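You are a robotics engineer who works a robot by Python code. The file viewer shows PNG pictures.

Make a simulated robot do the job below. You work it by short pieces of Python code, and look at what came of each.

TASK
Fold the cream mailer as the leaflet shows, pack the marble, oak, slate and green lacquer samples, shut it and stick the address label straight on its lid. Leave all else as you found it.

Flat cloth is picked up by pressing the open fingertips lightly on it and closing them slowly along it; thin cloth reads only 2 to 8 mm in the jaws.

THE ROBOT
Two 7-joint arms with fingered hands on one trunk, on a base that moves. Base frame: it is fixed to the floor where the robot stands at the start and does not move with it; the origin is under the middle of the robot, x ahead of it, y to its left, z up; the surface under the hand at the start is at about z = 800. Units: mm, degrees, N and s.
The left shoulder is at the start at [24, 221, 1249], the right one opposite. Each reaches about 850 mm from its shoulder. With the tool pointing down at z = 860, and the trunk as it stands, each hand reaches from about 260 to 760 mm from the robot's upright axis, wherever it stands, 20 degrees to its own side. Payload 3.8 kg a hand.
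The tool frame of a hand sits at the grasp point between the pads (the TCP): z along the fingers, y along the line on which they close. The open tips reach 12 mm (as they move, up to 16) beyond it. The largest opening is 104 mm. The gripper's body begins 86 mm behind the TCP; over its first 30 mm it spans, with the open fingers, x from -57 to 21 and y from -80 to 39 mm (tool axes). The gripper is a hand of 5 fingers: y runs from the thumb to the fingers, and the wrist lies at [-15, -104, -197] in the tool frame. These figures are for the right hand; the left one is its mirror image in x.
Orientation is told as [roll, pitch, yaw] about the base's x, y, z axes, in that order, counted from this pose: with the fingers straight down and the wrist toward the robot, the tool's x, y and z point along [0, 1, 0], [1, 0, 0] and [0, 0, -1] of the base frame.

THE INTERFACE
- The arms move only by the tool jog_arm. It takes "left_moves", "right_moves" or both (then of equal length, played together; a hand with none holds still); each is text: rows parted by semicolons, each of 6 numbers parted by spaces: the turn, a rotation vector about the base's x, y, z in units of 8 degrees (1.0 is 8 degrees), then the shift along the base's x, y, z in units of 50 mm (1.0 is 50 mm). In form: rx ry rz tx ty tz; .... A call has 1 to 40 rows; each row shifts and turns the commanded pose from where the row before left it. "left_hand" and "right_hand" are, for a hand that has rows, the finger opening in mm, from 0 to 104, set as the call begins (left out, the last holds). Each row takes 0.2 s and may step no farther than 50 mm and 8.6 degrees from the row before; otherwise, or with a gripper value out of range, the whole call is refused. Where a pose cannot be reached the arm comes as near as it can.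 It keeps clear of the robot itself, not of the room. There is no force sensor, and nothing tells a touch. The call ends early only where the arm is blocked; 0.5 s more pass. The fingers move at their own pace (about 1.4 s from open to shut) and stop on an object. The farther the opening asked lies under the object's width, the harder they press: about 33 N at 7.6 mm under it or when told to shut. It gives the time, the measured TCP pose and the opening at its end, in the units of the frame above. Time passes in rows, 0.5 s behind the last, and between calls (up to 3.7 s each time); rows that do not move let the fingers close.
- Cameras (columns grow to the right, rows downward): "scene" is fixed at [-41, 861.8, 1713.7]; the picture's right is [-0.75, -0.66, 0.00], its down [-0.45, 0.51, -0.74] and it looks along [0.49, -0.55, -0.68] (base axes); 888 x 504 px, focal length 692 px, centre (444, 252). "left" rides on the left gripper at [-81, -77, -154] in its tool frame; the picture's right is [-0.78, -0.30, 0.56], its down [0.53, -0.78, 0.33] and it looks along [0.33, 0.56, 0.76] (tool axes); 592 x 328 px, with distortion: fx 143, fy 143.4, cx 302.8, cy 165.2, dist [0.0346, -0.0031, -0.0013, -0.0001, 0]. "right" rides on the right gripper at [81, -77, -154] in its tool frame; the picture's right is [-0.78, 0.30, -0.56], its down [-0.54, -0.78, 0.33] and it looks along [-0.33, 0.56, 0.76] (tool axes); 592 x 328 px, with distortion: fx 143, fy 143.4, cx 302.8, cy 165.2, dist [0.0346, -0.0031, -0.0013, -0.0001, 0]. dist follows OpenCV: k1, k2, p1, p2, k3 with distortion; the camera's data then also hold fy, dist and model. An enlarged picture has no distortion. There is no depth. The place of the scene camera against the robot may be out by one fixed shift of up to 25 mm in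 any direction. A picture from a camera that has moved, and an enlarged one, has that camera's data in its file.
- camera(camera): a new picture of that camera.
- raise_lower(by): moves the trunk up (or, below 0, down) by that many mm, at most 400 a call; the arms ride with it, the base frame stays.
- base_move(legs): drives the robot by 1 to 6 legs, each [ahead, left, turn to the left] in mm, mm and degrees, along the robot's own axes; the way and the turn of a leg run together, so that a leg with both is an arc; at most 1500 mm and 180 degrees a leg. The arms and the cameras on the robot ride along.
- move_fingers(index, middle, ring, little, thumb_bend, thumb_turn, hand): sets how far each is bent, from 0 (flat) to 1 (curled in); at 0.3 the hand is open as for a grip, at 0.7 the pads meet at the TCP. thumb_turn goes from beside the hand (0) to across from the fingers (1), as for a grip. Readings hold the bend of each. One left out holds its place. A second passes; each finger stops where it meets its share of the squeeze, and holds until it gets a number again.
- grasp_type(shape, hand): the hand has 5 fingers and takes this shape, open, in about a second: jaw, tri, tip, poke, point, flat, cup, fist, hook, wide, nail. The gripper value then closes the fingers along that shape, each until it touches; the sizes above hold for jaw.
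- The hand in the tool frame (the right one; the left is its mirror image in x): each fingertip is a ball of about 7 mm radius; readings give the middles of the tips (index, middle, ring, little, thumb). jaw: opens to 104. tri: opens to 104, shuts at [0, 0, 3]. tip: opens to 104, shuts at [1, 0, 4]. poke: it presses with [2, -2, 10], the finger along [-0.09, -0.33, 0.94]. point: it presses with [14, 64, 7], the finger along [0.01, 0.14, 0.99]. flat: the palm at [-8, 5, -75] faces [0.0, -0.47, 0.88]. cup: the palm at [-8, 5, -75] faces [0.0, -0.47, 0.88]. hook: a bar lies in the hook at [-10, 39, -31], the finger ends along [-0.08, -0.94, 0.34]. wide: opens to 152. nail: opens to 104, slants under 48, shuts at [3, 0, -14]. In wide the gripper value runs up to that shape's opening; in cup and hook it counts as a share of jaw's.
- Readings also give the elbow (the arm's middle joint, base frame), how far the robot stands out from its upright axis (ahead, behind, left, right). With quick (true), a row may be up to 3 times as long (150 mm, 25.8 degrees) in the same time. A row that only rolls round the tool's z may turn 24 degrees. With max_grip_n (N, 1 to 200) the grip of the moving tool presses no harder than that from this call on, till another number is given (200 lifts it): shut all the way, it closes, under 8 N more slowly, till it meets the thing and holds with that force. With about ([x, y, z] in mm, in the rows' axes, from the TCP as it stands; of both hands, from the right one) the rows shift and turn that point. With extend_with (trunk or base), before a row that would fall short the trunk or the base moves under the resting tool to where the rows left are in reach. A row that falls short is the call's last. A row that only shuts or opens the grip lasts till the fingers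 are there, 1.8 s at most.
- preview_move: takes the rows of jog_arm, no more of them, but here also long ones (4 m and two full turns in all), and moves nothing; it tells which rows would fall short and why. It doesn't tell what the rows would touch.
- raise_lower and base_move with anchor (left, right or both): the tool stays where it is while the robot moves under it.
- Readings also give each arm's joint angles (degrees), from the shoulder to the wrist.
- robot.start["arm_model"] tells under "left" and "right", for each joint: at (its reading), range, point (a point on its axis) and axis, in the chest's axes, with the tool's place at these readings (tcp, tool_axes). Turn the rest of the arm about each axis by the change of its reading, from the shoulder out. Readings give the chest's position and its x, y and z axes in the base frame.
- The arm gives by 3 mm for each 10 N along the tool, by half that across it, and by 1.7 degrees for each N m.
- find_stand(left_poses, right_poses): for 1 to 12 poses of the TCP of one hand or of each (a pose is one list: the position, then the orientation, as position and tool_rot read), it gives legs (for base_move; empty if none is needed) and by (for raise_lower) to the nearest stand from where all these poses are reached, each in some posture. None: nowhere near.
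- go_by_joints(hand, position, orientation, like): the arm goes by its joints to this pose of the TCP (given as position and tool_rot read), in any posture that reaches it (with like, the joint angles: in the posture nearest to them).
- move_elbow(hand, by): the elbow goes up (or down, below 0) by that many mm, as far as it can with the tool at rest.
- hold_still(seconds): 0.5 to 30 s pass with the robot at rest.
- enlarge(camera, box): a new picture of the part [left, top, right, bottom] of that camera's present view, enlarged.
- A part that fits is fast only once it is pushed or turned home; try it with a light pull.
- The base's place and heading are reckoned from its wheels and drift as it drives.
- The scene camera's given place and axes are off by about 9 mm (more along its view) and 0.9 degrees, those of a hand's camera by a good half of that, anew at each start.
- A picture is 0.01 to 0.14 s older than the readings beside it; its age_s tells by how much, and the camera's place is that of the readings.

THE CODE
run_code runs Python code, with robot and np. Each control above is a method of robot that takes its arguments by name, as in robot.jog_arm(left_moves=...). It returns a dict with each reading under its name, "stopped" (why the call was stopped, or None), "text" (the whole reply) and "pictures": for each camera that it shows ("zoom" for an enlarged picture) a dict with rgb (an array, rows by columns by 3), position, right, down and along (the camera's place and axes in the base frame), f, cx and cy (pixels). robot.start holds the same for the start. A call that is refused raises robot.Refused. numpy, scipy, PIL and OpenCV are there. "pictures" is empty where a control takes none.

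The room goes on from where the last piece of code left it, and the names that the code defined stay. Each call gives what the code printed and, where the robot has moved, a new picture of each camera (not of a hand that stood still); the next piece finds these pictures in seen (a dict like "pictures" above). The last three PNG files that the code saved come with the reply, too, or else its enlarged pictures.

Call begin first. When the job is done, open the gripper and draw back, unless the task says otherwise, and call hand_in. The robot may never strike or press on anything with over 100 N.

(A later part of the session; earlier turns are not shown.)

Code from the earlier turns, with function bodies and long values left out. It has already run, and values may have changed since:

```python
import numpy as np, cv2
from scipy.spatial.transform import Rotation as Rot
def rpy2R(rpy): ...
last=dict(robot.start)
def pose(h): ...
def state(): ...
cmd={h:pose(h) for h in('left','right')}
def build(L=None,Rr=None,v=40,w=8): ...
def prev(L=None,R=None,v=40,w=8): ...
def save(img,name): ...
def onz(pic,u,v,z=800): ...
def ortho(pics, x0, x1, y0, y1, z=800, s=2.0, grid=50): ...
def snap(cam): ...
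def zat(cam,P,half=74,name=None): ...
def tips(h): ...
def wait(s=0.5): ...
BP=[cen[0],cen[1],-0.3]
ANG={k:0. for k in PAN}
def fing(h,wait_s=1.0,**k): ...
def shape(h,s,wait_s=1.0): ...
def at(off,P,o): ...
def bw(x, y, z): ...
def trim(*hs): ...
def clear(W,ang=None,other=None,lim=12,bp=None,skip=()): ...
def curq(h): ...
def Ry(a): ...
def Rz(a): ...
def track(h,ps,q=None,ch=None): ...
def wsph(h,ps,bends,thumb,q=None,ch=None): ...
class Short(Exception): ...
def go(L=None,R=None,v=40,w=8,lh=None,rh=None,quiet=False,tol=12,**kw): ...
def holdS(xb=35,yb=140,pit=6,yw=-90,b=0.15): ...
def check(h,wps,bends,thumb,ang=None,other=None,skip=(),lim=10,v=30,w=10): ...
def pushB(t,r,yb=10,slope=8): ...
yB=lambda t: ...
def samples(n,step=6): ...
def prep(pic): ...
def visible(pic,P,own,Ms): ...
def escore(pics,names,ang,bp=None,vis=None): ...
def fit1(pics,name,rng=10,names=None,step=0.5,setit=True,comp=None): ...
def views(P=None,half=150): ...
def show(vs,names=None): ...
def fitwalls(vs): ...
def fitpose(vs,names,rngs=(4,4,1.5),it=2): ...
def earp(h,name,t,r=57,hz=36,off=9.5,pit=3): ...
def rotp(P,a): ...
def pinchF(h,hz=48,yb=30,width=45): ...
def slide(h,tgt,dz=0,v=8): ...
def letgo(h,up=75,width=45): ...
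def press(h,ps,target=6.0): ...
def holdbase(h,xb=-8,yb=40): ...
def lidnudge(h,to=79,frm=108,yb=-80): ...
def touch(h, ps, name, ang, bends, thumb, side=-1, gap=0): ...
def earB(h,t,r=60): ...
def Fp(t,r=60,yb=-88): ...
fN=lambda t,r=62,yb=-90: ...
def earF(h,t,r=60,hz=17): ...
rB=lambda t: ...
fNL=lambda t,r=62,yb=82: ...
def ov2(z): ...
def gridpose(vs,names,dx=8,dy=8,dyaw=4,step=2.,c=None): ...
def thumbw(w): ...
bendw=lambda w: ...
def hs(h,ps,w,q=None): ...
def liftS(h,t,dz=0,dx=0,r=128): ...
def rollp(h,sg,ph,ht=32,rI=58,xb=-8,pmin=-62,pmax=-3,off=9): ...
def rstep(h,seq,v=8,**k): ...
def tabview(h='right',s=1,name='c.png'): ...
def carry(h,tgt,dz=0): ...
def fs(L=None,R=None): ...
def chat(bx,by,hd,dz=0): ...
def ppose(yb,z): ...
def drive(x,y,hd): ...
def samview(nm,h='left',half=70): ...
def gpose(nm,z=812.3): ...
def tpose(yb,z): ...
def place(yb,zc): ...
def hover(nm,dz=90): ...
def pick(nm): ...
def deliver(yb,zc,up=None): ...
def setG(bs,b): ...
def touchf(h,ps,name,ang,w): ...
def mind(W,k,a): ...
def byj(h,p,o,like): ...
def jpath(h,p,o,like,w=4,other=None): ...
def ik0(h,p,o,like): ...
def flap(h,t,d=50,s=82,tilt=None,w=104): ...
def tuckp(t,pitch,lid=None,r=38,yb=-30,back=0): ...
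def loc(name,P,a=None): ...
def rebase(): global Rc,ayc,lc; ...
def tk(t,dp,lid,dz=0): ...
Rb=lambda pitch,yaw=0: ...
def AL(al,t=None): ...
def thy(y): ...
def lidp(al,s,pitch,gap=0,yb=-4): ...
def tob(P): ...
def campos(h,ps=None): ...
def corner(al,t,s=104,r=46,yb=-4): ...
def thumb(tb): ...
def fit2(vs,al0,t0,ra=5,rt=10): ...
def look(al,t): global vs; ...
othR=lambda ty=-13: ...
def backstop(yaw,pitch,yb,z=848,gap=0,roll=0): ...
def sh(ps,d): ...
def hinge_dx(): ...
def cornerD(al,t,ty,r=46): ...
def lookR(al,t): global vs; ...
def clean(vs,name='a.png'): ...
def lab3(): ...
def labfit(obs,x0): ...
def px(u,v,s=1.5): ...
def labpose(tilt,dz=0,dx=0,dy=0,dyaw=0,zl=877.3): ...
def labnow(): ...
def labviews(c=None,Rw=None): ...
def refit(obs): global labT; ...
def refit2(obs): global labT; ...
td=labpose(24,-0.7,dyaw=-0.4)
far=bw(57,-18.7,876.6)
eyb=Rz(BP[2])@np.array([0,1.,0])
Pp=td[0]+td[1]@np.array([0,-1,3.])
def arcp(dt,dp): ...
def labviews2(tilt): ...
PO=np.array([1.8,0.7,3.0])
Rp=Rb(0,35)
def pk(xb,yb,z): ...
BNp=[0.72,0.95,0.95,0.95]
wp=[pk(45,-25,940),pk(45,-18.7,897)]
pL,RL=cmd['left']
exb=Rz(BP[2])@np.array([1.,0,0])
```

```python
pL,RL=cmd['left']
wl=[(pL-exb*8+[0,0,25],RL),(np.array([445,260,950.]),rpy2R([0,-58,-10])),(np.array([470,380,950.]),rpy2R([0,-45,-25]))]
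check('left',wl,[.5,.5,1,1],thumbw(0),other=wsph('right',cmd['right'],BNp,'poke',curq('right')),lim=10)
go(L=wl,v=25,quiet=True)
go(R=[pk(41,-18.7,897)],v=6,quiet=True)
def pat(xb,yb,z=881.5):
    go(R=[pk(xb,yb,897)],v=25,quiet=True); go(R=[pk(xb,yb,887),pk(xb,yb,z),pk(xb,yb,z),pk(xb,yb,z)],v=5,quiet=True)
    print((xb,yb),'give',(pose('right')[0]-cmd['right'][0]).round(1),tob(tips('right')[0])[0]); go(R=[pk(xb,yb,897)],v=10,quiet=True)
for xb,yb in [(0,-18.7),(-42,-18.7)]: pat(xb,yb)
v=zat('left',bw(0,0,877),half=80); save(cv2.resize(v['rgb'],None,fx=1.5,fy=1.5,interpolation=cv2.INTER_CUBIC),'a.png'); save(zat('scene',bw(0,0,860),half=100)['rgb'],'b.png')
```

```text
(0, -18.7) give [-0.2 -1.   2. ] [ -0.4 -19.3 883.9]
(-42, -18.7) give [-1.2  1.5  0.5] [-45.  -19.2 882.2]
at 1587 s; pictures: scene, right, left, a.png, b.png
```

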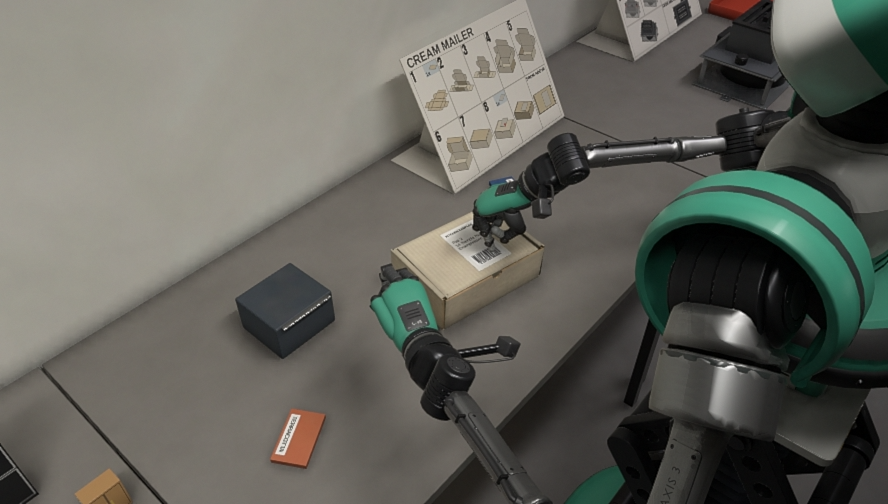

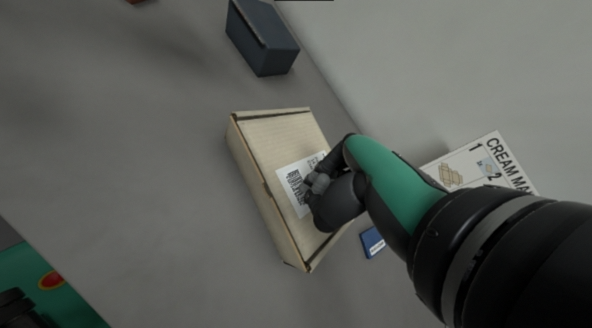

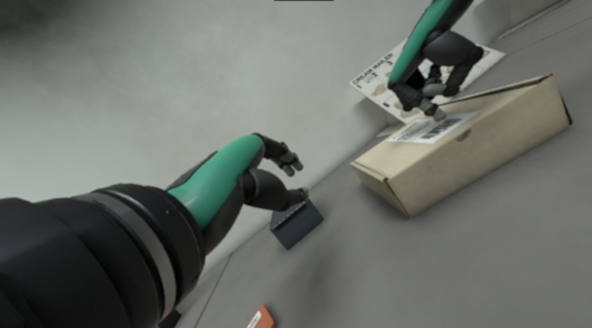

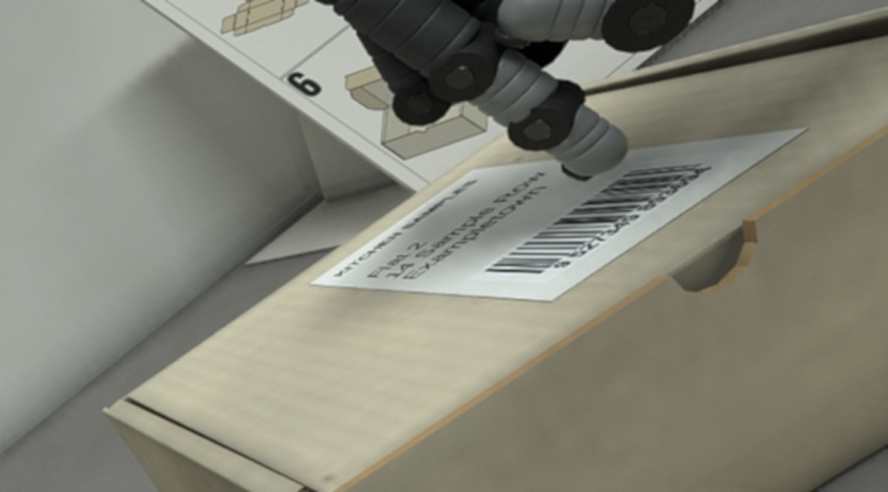

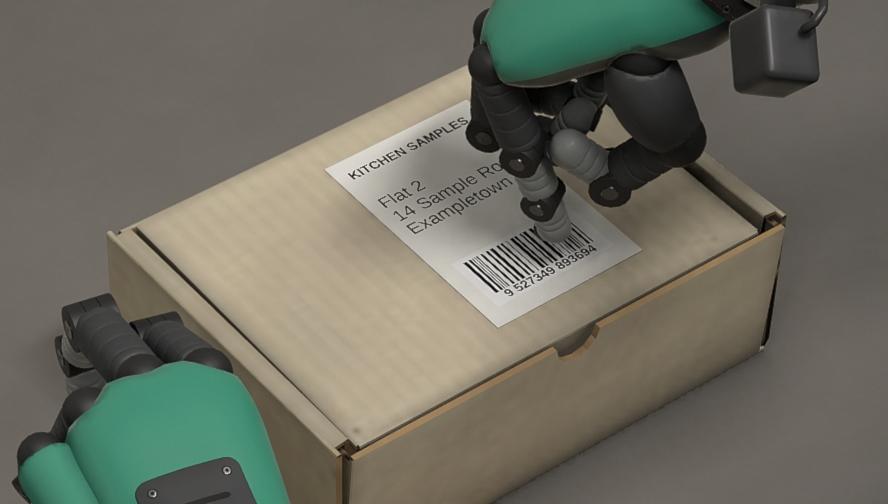

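```python
for xb,yb in [(-42,-18.7),(-44,7),(-44,-44),(0,-44),(0,-18.7),(0,7),(44,7),(44,-44)]:
    pat(xb,yb,z=880.0+xb*0.033)
go(R=[pk(44,-44,930),(bw(62,-70,985),Rb(0,30))],v=25,quiet=True); wait(0.8)
vr=zat('right',bw(0,0,877),half=135); vsn=zat('scene',bw(0,0,860),half=100)
o=ortho([vr],400,650,10,290,876,4,False) if False else None
save(cv2.resize(vr['rgb'],None,fx=2,fy=2,interpolation=cv2.INTER_CUBIC),'a.png'); save(vsn['rgb'],'b.png')
```

```text
(-42, -18.7) give [-0.2  0.4  3.4] [-44.2 -17.6 882.2]
(-44, 7) give [-0.2  0.9  4.6] [-46.3   7.8 883.2]
(-44, -44) give [-0.4  0.6  3.1] [-46.4 -44.7 881.6]
(0, -44) give [-1.5 -2.4  4.2] [ -1.3 -46.7 884.4]
(0, -18.7) give [-3.5  1.9  3. ] [ -7.9 -19.2 883.7]
(0, 7) give [-0.4 -1.8  4.3] [ -0.7   4.8 884.1]
(44, 7) give [0.9 0.6 3.4] [ 42.6   7.2 884.8]
(44, -44) give [-0.3  0.5  3.4] [ 43.7 -43.5 884.3]
at 1615 s; pictures: scene, right, a.png, b.png
```

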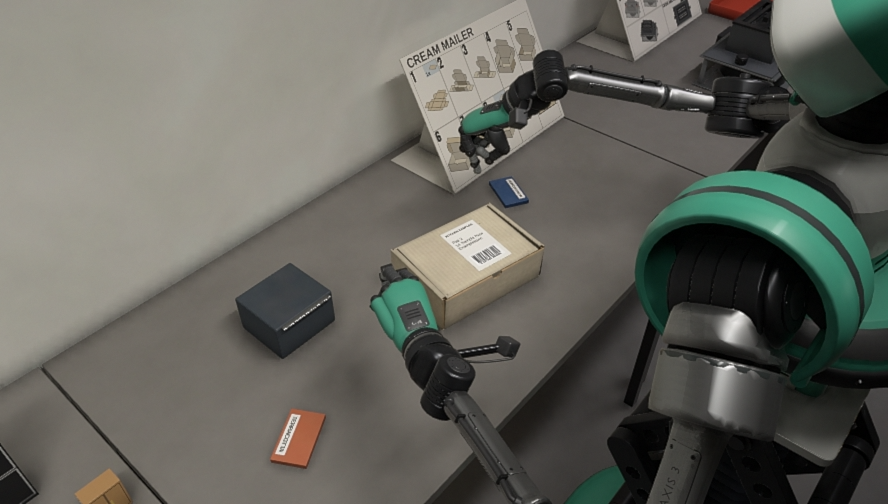

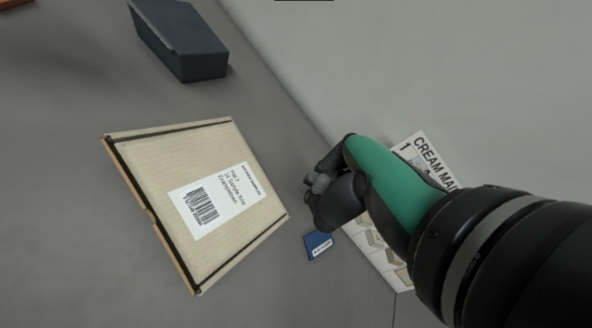

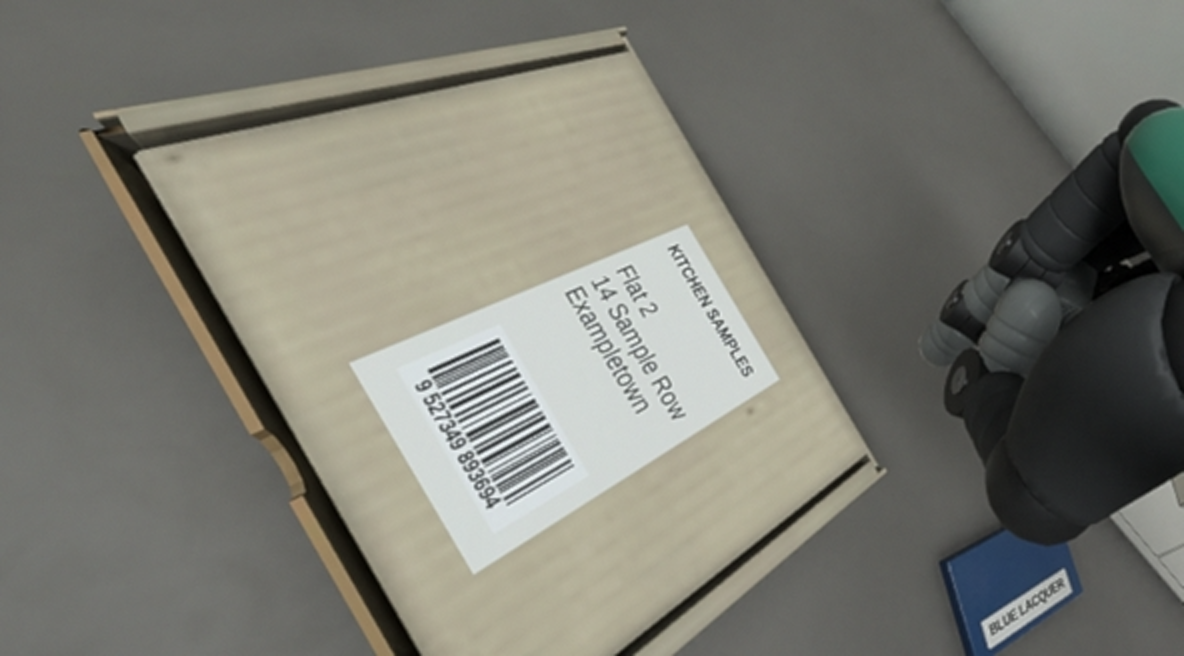

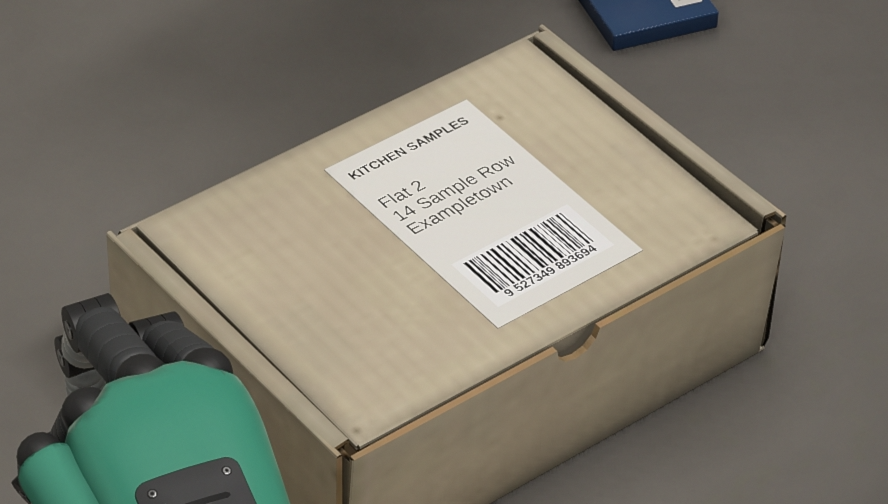

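```python
def lidpt(v,u,w,sc):
    P=onz(v,*px(u,w,sc),876.); xb=tob(P)[0,0]; return tob(onz(v,*px(u,w,sc),876.2+xb*0.028))[0]
Lc={k:lidpt(vr,*uv,2) for k,uv in {'FL':(689,225),'FR':(779,379),'NR':(473,574),'NL':(350,362)}.items()}
ang=lambda a,b: round(float(np.degrees(np.arctan2(*(b-a)[[1,0]]))),2)
print({k:v.round(1).tolist() for k,v in Lc.items()}); print('label long edges',ang(Lc['NL'],Lc['FL']),ang(Lc['NR'],Lc['FR']),'short',ang(Lc['FR'],Lc['FL']),ang(Lc['NR'],Lc['NL']))
a,b,c=lidpt(vr,137,153,2),lidpt(vr,629,51,2),lidpt(vr,868,456,2); print(a,b,c,'lid edges',ang(a,b),ang(c,b))
print('F top outer',tob(onz(vr,*px(80,131,2),877)),tob(onz(vr,*px(373,655,2),877)),'side wall front end',tob(onz(vr,*px(94,113,2),878)),'rear',tob(onz(vr,*px(626,28,2),878)))
go(L=[(np.array([540,395,905.]),rpy2R([0,-40,-75]))],lh=20,quiet=True); wait(0.5); print(tob(campos('left')))
v=zat('left',bw(-70,112,845),half=60); save(cv2.resize(v['rgb'],None,fx=2,fy=2,interpolation=cv2.INTER_CUBIC),'a.png')
```

```text
{'FL': [57.7, 19.3, 877.8], 'FR': [56.4, -55.2, 877.8], 'NR': [-56.4, -54.4, 874.6], 'NL': [-55.4, 20.8, 874.6]}
label long edges -0.77 -0.44 short 89.0 89.27
[-71.7 102.  874.2] [ 75.1 100.4 878.3] [  72.3 -104.   878.3] lid edges -0.64 89.2
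F top outer [[-78.9 110.3 877. ]] [[-82.6 -58.1 877. ]] side wall front end [[-74.6 114.4 878. ]] rear [[ 79.7 111.4 878. ]]
[[-172.2  350.3  973.5]]
at 1617 s; pictures: scene, left, a.png
```

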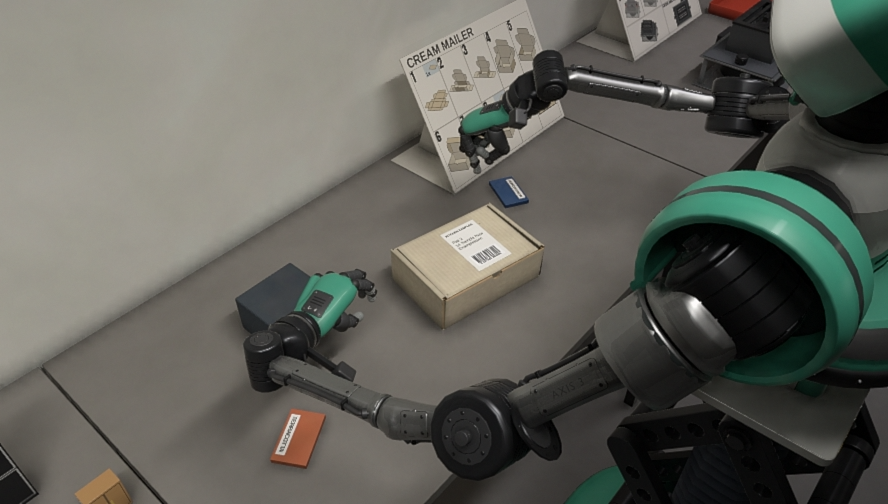

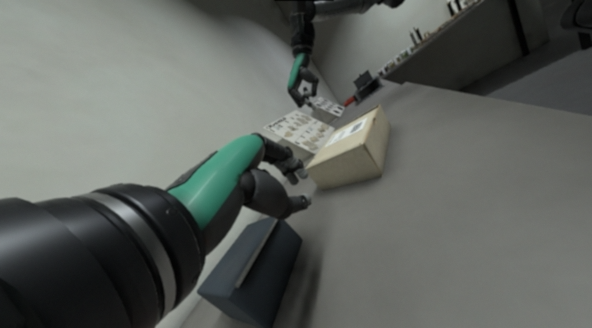

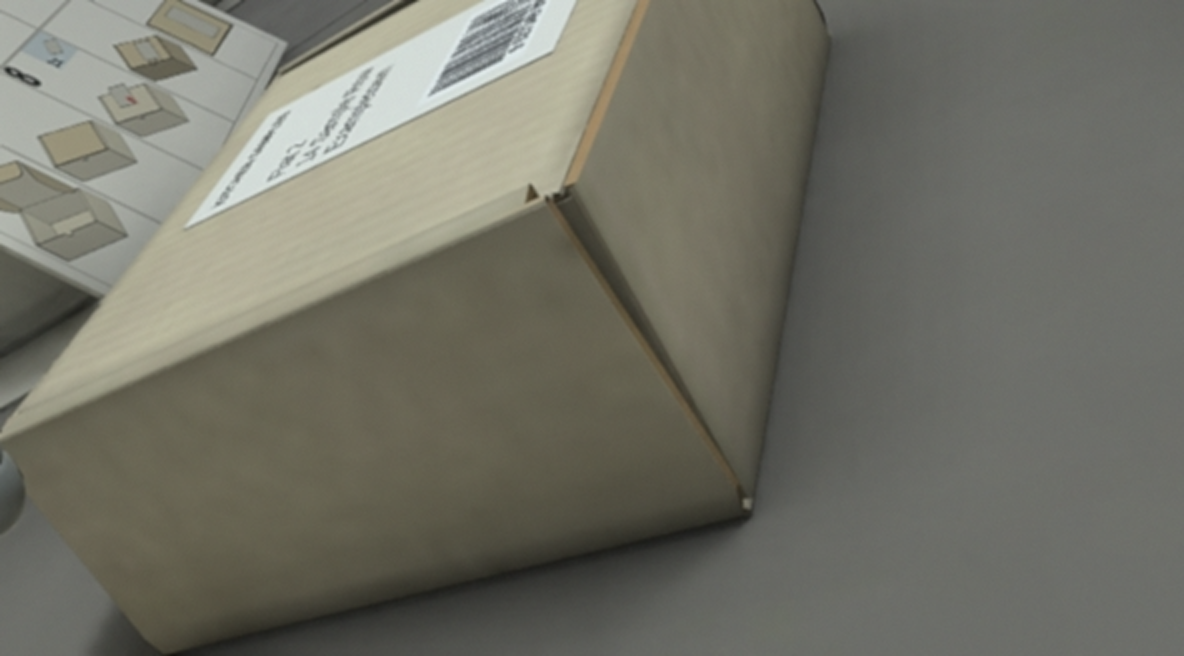

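```python
ANG['F']=86.7
Rn=Rz(BP[2]-12)@rpy2R([0,-52,0]); NO=np.array([2.,7,4])
def nud(xb): return at(NO,bw(xb-7.3,45,866),Rn)
wl=[(np.array([470,380,940.]),rpy2R([0,-45,-45])),(nud(-125)[0]+[0,60,45],Rn),nud(-105),nud(-88)]
wr=[pk(10,48,940),pk(10,48,897)]
check('right',wr,BNp,'poke',lim=8)
oth=wsph('right',pk(10,48,884),BNp,'poke',track('right',build(None,wr)['right'])[-1][0])
check('left',wl,bendw(2),thumbw(2),other=oth,lim=10); prev(L=wl)
go(L=wl[:1],quiet=True); shape('left','jaw',0.5); go(L=[cmd['left']],lh=2,max_grip_n=30,quiet=True); wait(1.0)
go(R=wr,v=25,quiet=True); go(L=wl[1:],v=20,quiet=True); trim('left')
go(R=[pk(10,48,887),pk(10,48,880)],v=4,quiet=True); print(pose('right')[0]-cmd['right'][0],tob(tips('left')[:3]))
s0=zat('scene',bw(-70,105,850),half=40)
go(L=[nud(-82),nud(-75.5)],v=2,quiet=True); wait(0.5); print(pose('left')[0]-cmd['left'][0],tob(tips('left')[:3]))
s1=zat('scene',bw(-70,105,850),half=40)
go(L=[nud(-82),nud(-95)],v=2,quiet=True); wait(0.8)
s2=zat('scene',bw(-70,105,850),half=40)
save(np.hstack([x['rgb'][:,150:750] for x in (s0,s1,s2)]),'a.png')
```

```text
12 / 13 [432.1 213.4 862.9] F:midT 3
every row is in reach
left fingertips at the last pose, as now bent (base frame): [[443.0, 198.0, 875.0], [450.0, 214.0, 875.0], [398.0, 253.0, 893.0], [398.0, 266.0, 896.0], [426.0, 214.0, 848.0]]
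[-1.8  1.   4.2] [[-103.    36.6  861.9]
 [ -98.3   53.5  862.3]
 [ -95.9   70.5  865.9]]
[-2.2 -1.4  1.4] [[-90.9  35.3 863.2]
 [-86.3  52.2 863.6]
 [-84.6  70.4 866.7]]
at 1638 s; pictures: scene, right, left, a.png
```

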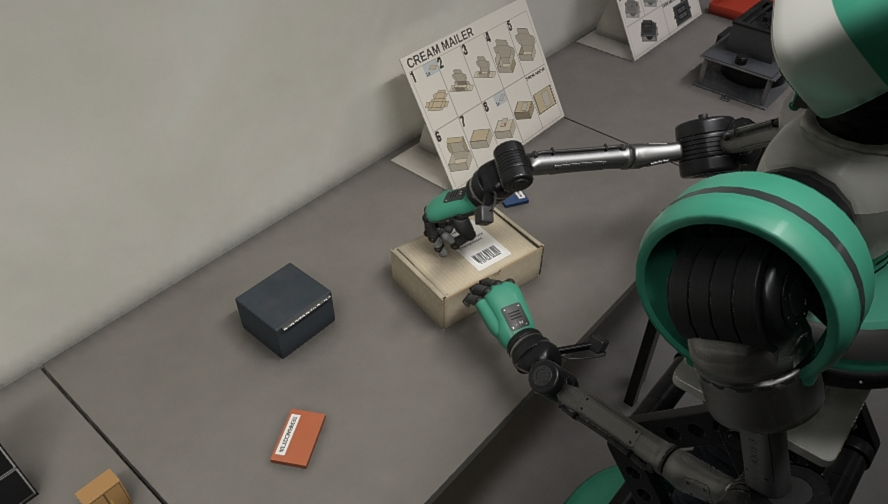

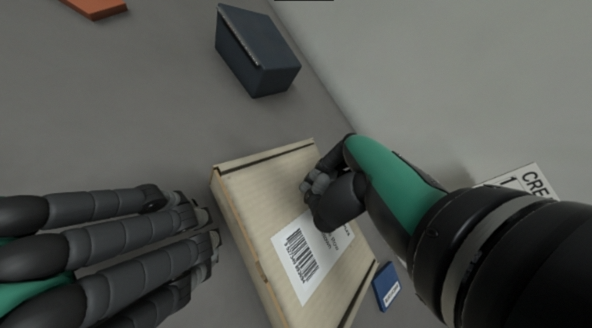

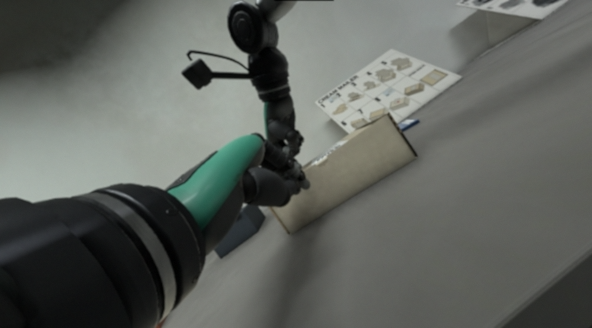

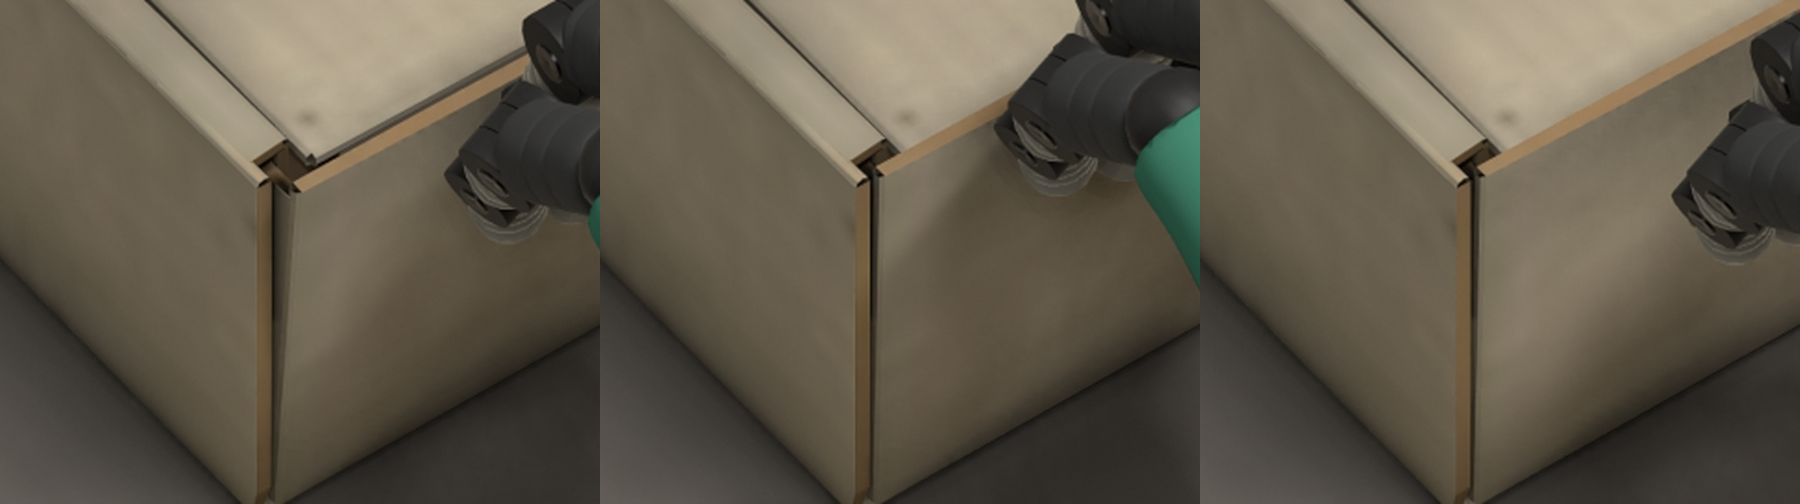

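```python
go(R=[pk(10,48,897)],v=5,quiet=True)
go(L=[(nud(-120)[0]+[0,0,10],Rn),(nud(-125)[0]+[0,60,55],Rn),(np.array([440,400,990.]),rpy2R([0,-30,-25]))],v=25,quiet=True)
go(R=[pk(10,30,950),(np.array([450,-10,1010.]),rpy2R([0,-10,10]))],v=25,quiet=True)
shape('right','jaw',0.5); go(L=[cmd['left']],lh=104,quiet=True); wait(1.5)
t0=zat('scene',bw(0,0,860),half=100); wait(20); t1=zat('scene',bw(0,0,860),half=100)
print('change over 20 s',np.abs(cv2.GaussianBlur(t0['rgb'],(0,0),1.5).astype(int)-cv2.GaussianBlur(t1['rgb'],(0,0),1.5)).max())
state()
now=snap('scene')['rgb']; st0=robot.start['pictures']['scene']['rgb']
save(np.vstack([st0,now]),'a.png'); save(t1['rgb'],'b.png')
save(np.hstack([zat('left',bw(0,0,860),half=75)['rgb'],zat('right',bw(0,0,860),half=95)['rgb']]),'c.png')
```

```text
change over 20 s 3
left [438.8, 400.2, 989.7] [0.1, -30.1, -25.2] w 97.5 jaw J [-63.7, 83.1, 33.9, 131.7, 165.0, 14.5, -93.9] el [25.7, 668.6, 1240.7]
right [447.6, -11.4, 1013.8] [0.0, -10.0, 10.0] w 101.0 jaw J [31.9, 64.6, -43.8, 136.1, 29.6, -68.4, 54.9] el [130.9, -319.6, 1156.9]
t 1674.2 base [20.6, 152.3, 0.1] chest [-1.6, 155.5, 1270.4] stopped None
at 1677 s; pictures: scene, right, left, a.png, b.png, c.png
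```

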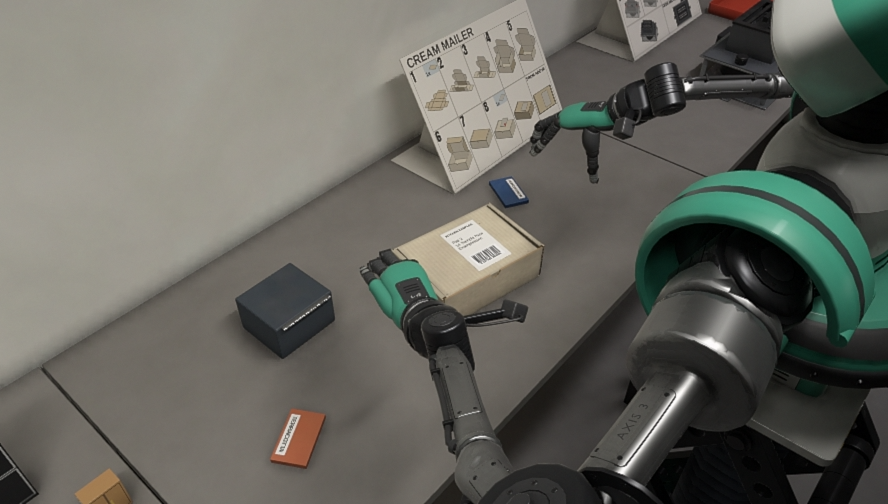

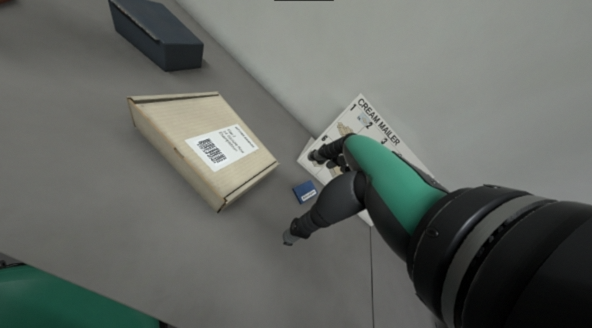

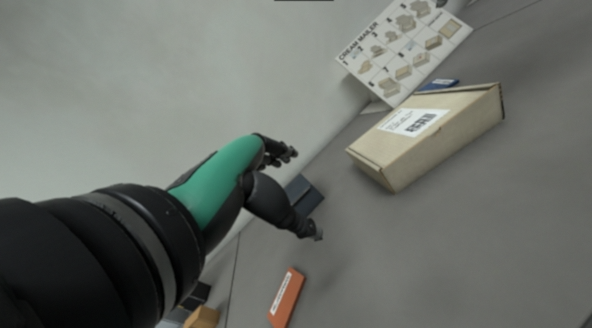

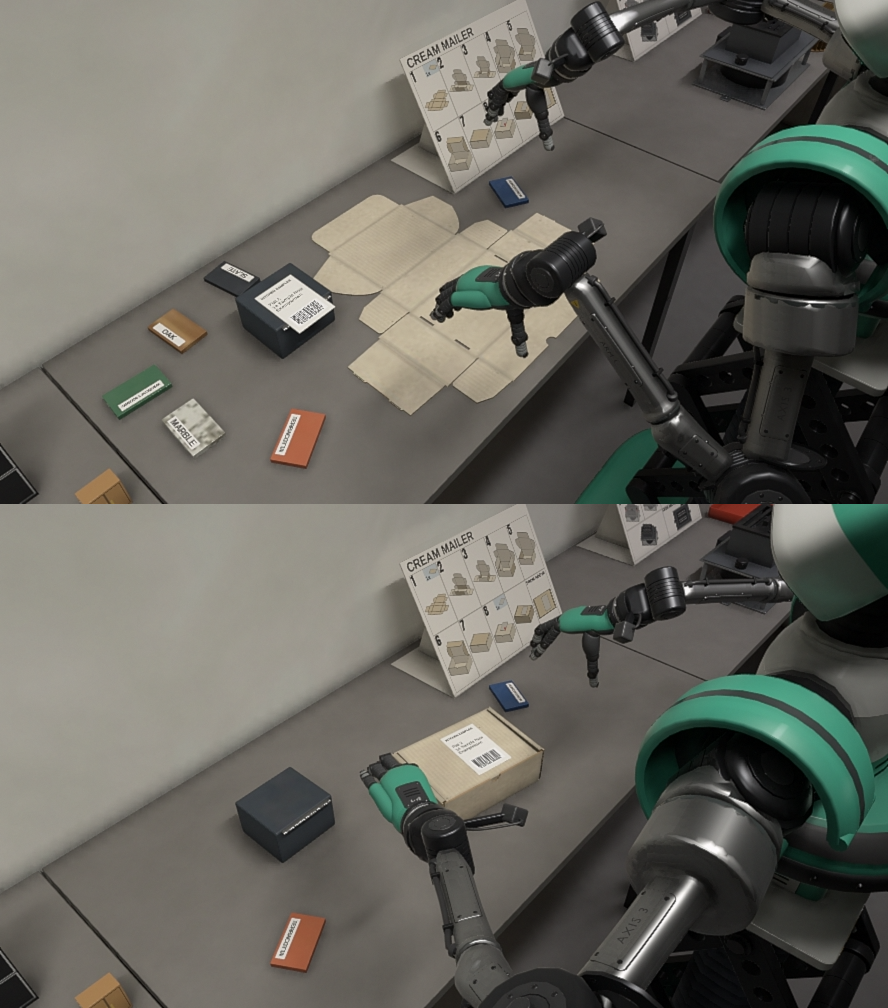

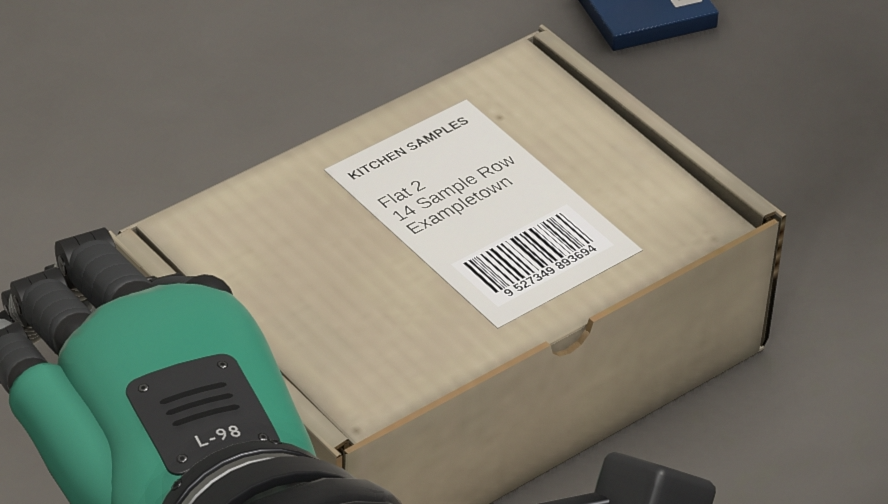

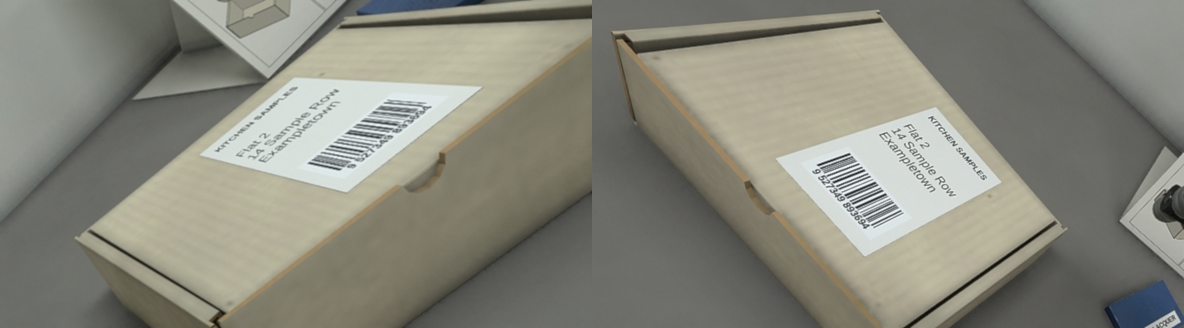

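```python
drive(-110,152,0); wait(1.0); state()
save(zat('scene',bw(0,0,860),half=110)['rgb'],'b.png')
```

```text
stopped None [-111.1, 158.7, 0.6] [508.0, 386.0, 584.0, 550.0]
left [309.2, 399.1, 988.3] [0.0, -30.0, -25.0] w 97.5 jaw J [-63.7, 83.1, 33.9, 131.7, 165.0, 14.5, -93.9] el [-99.8, 668.7, 1237.4]
right [317.8, -11.6, 1014.3] [-0.1, -10.0, 10.1] w 101.0 jaw J [31.9, 64.6, -43.8, 136.1, 29.6, -68.4, 54.9] el [1.5, -323.0, 1156.9]
t 1681.2 base [-111.3, 158.7, 0.6] chest [-130.7, 155.4, 1270.1] stopped None
at 1681 s; pictures: scene, right, left, b.png
```

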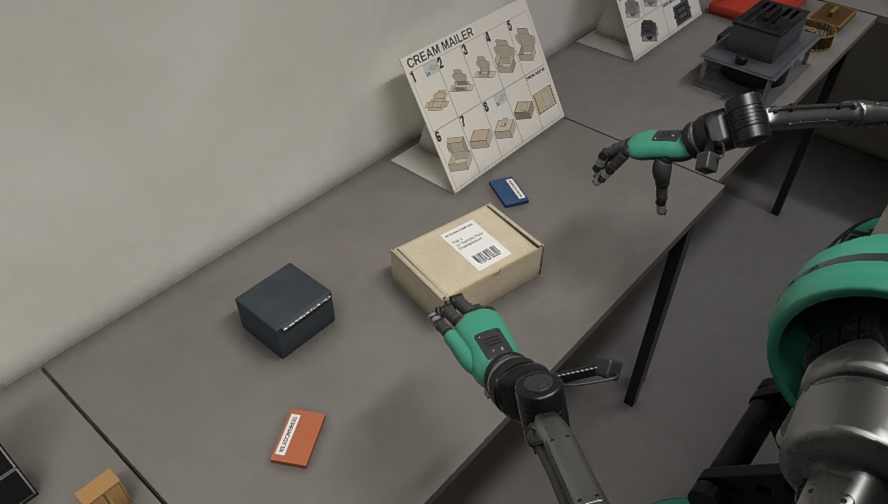

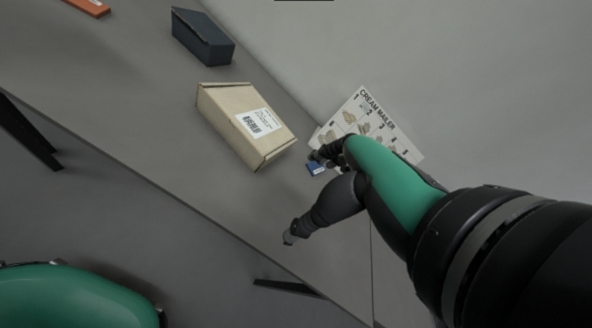

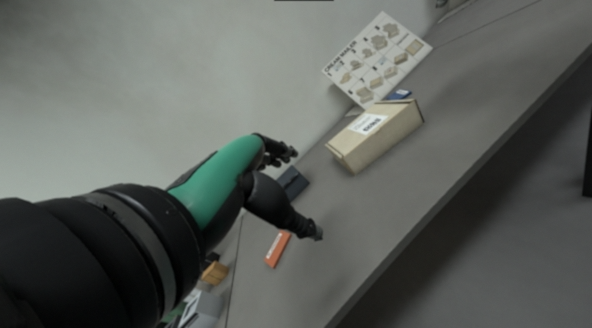

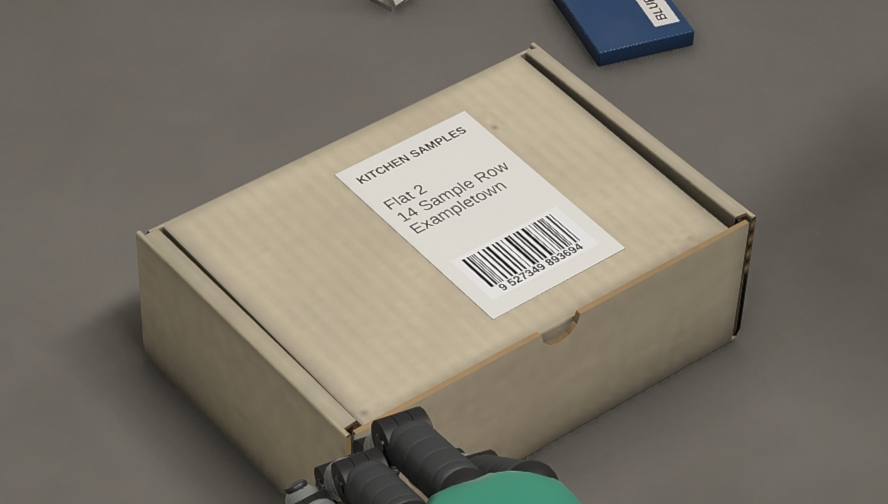

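Request:
hand_in()

```text
Handed in.
```

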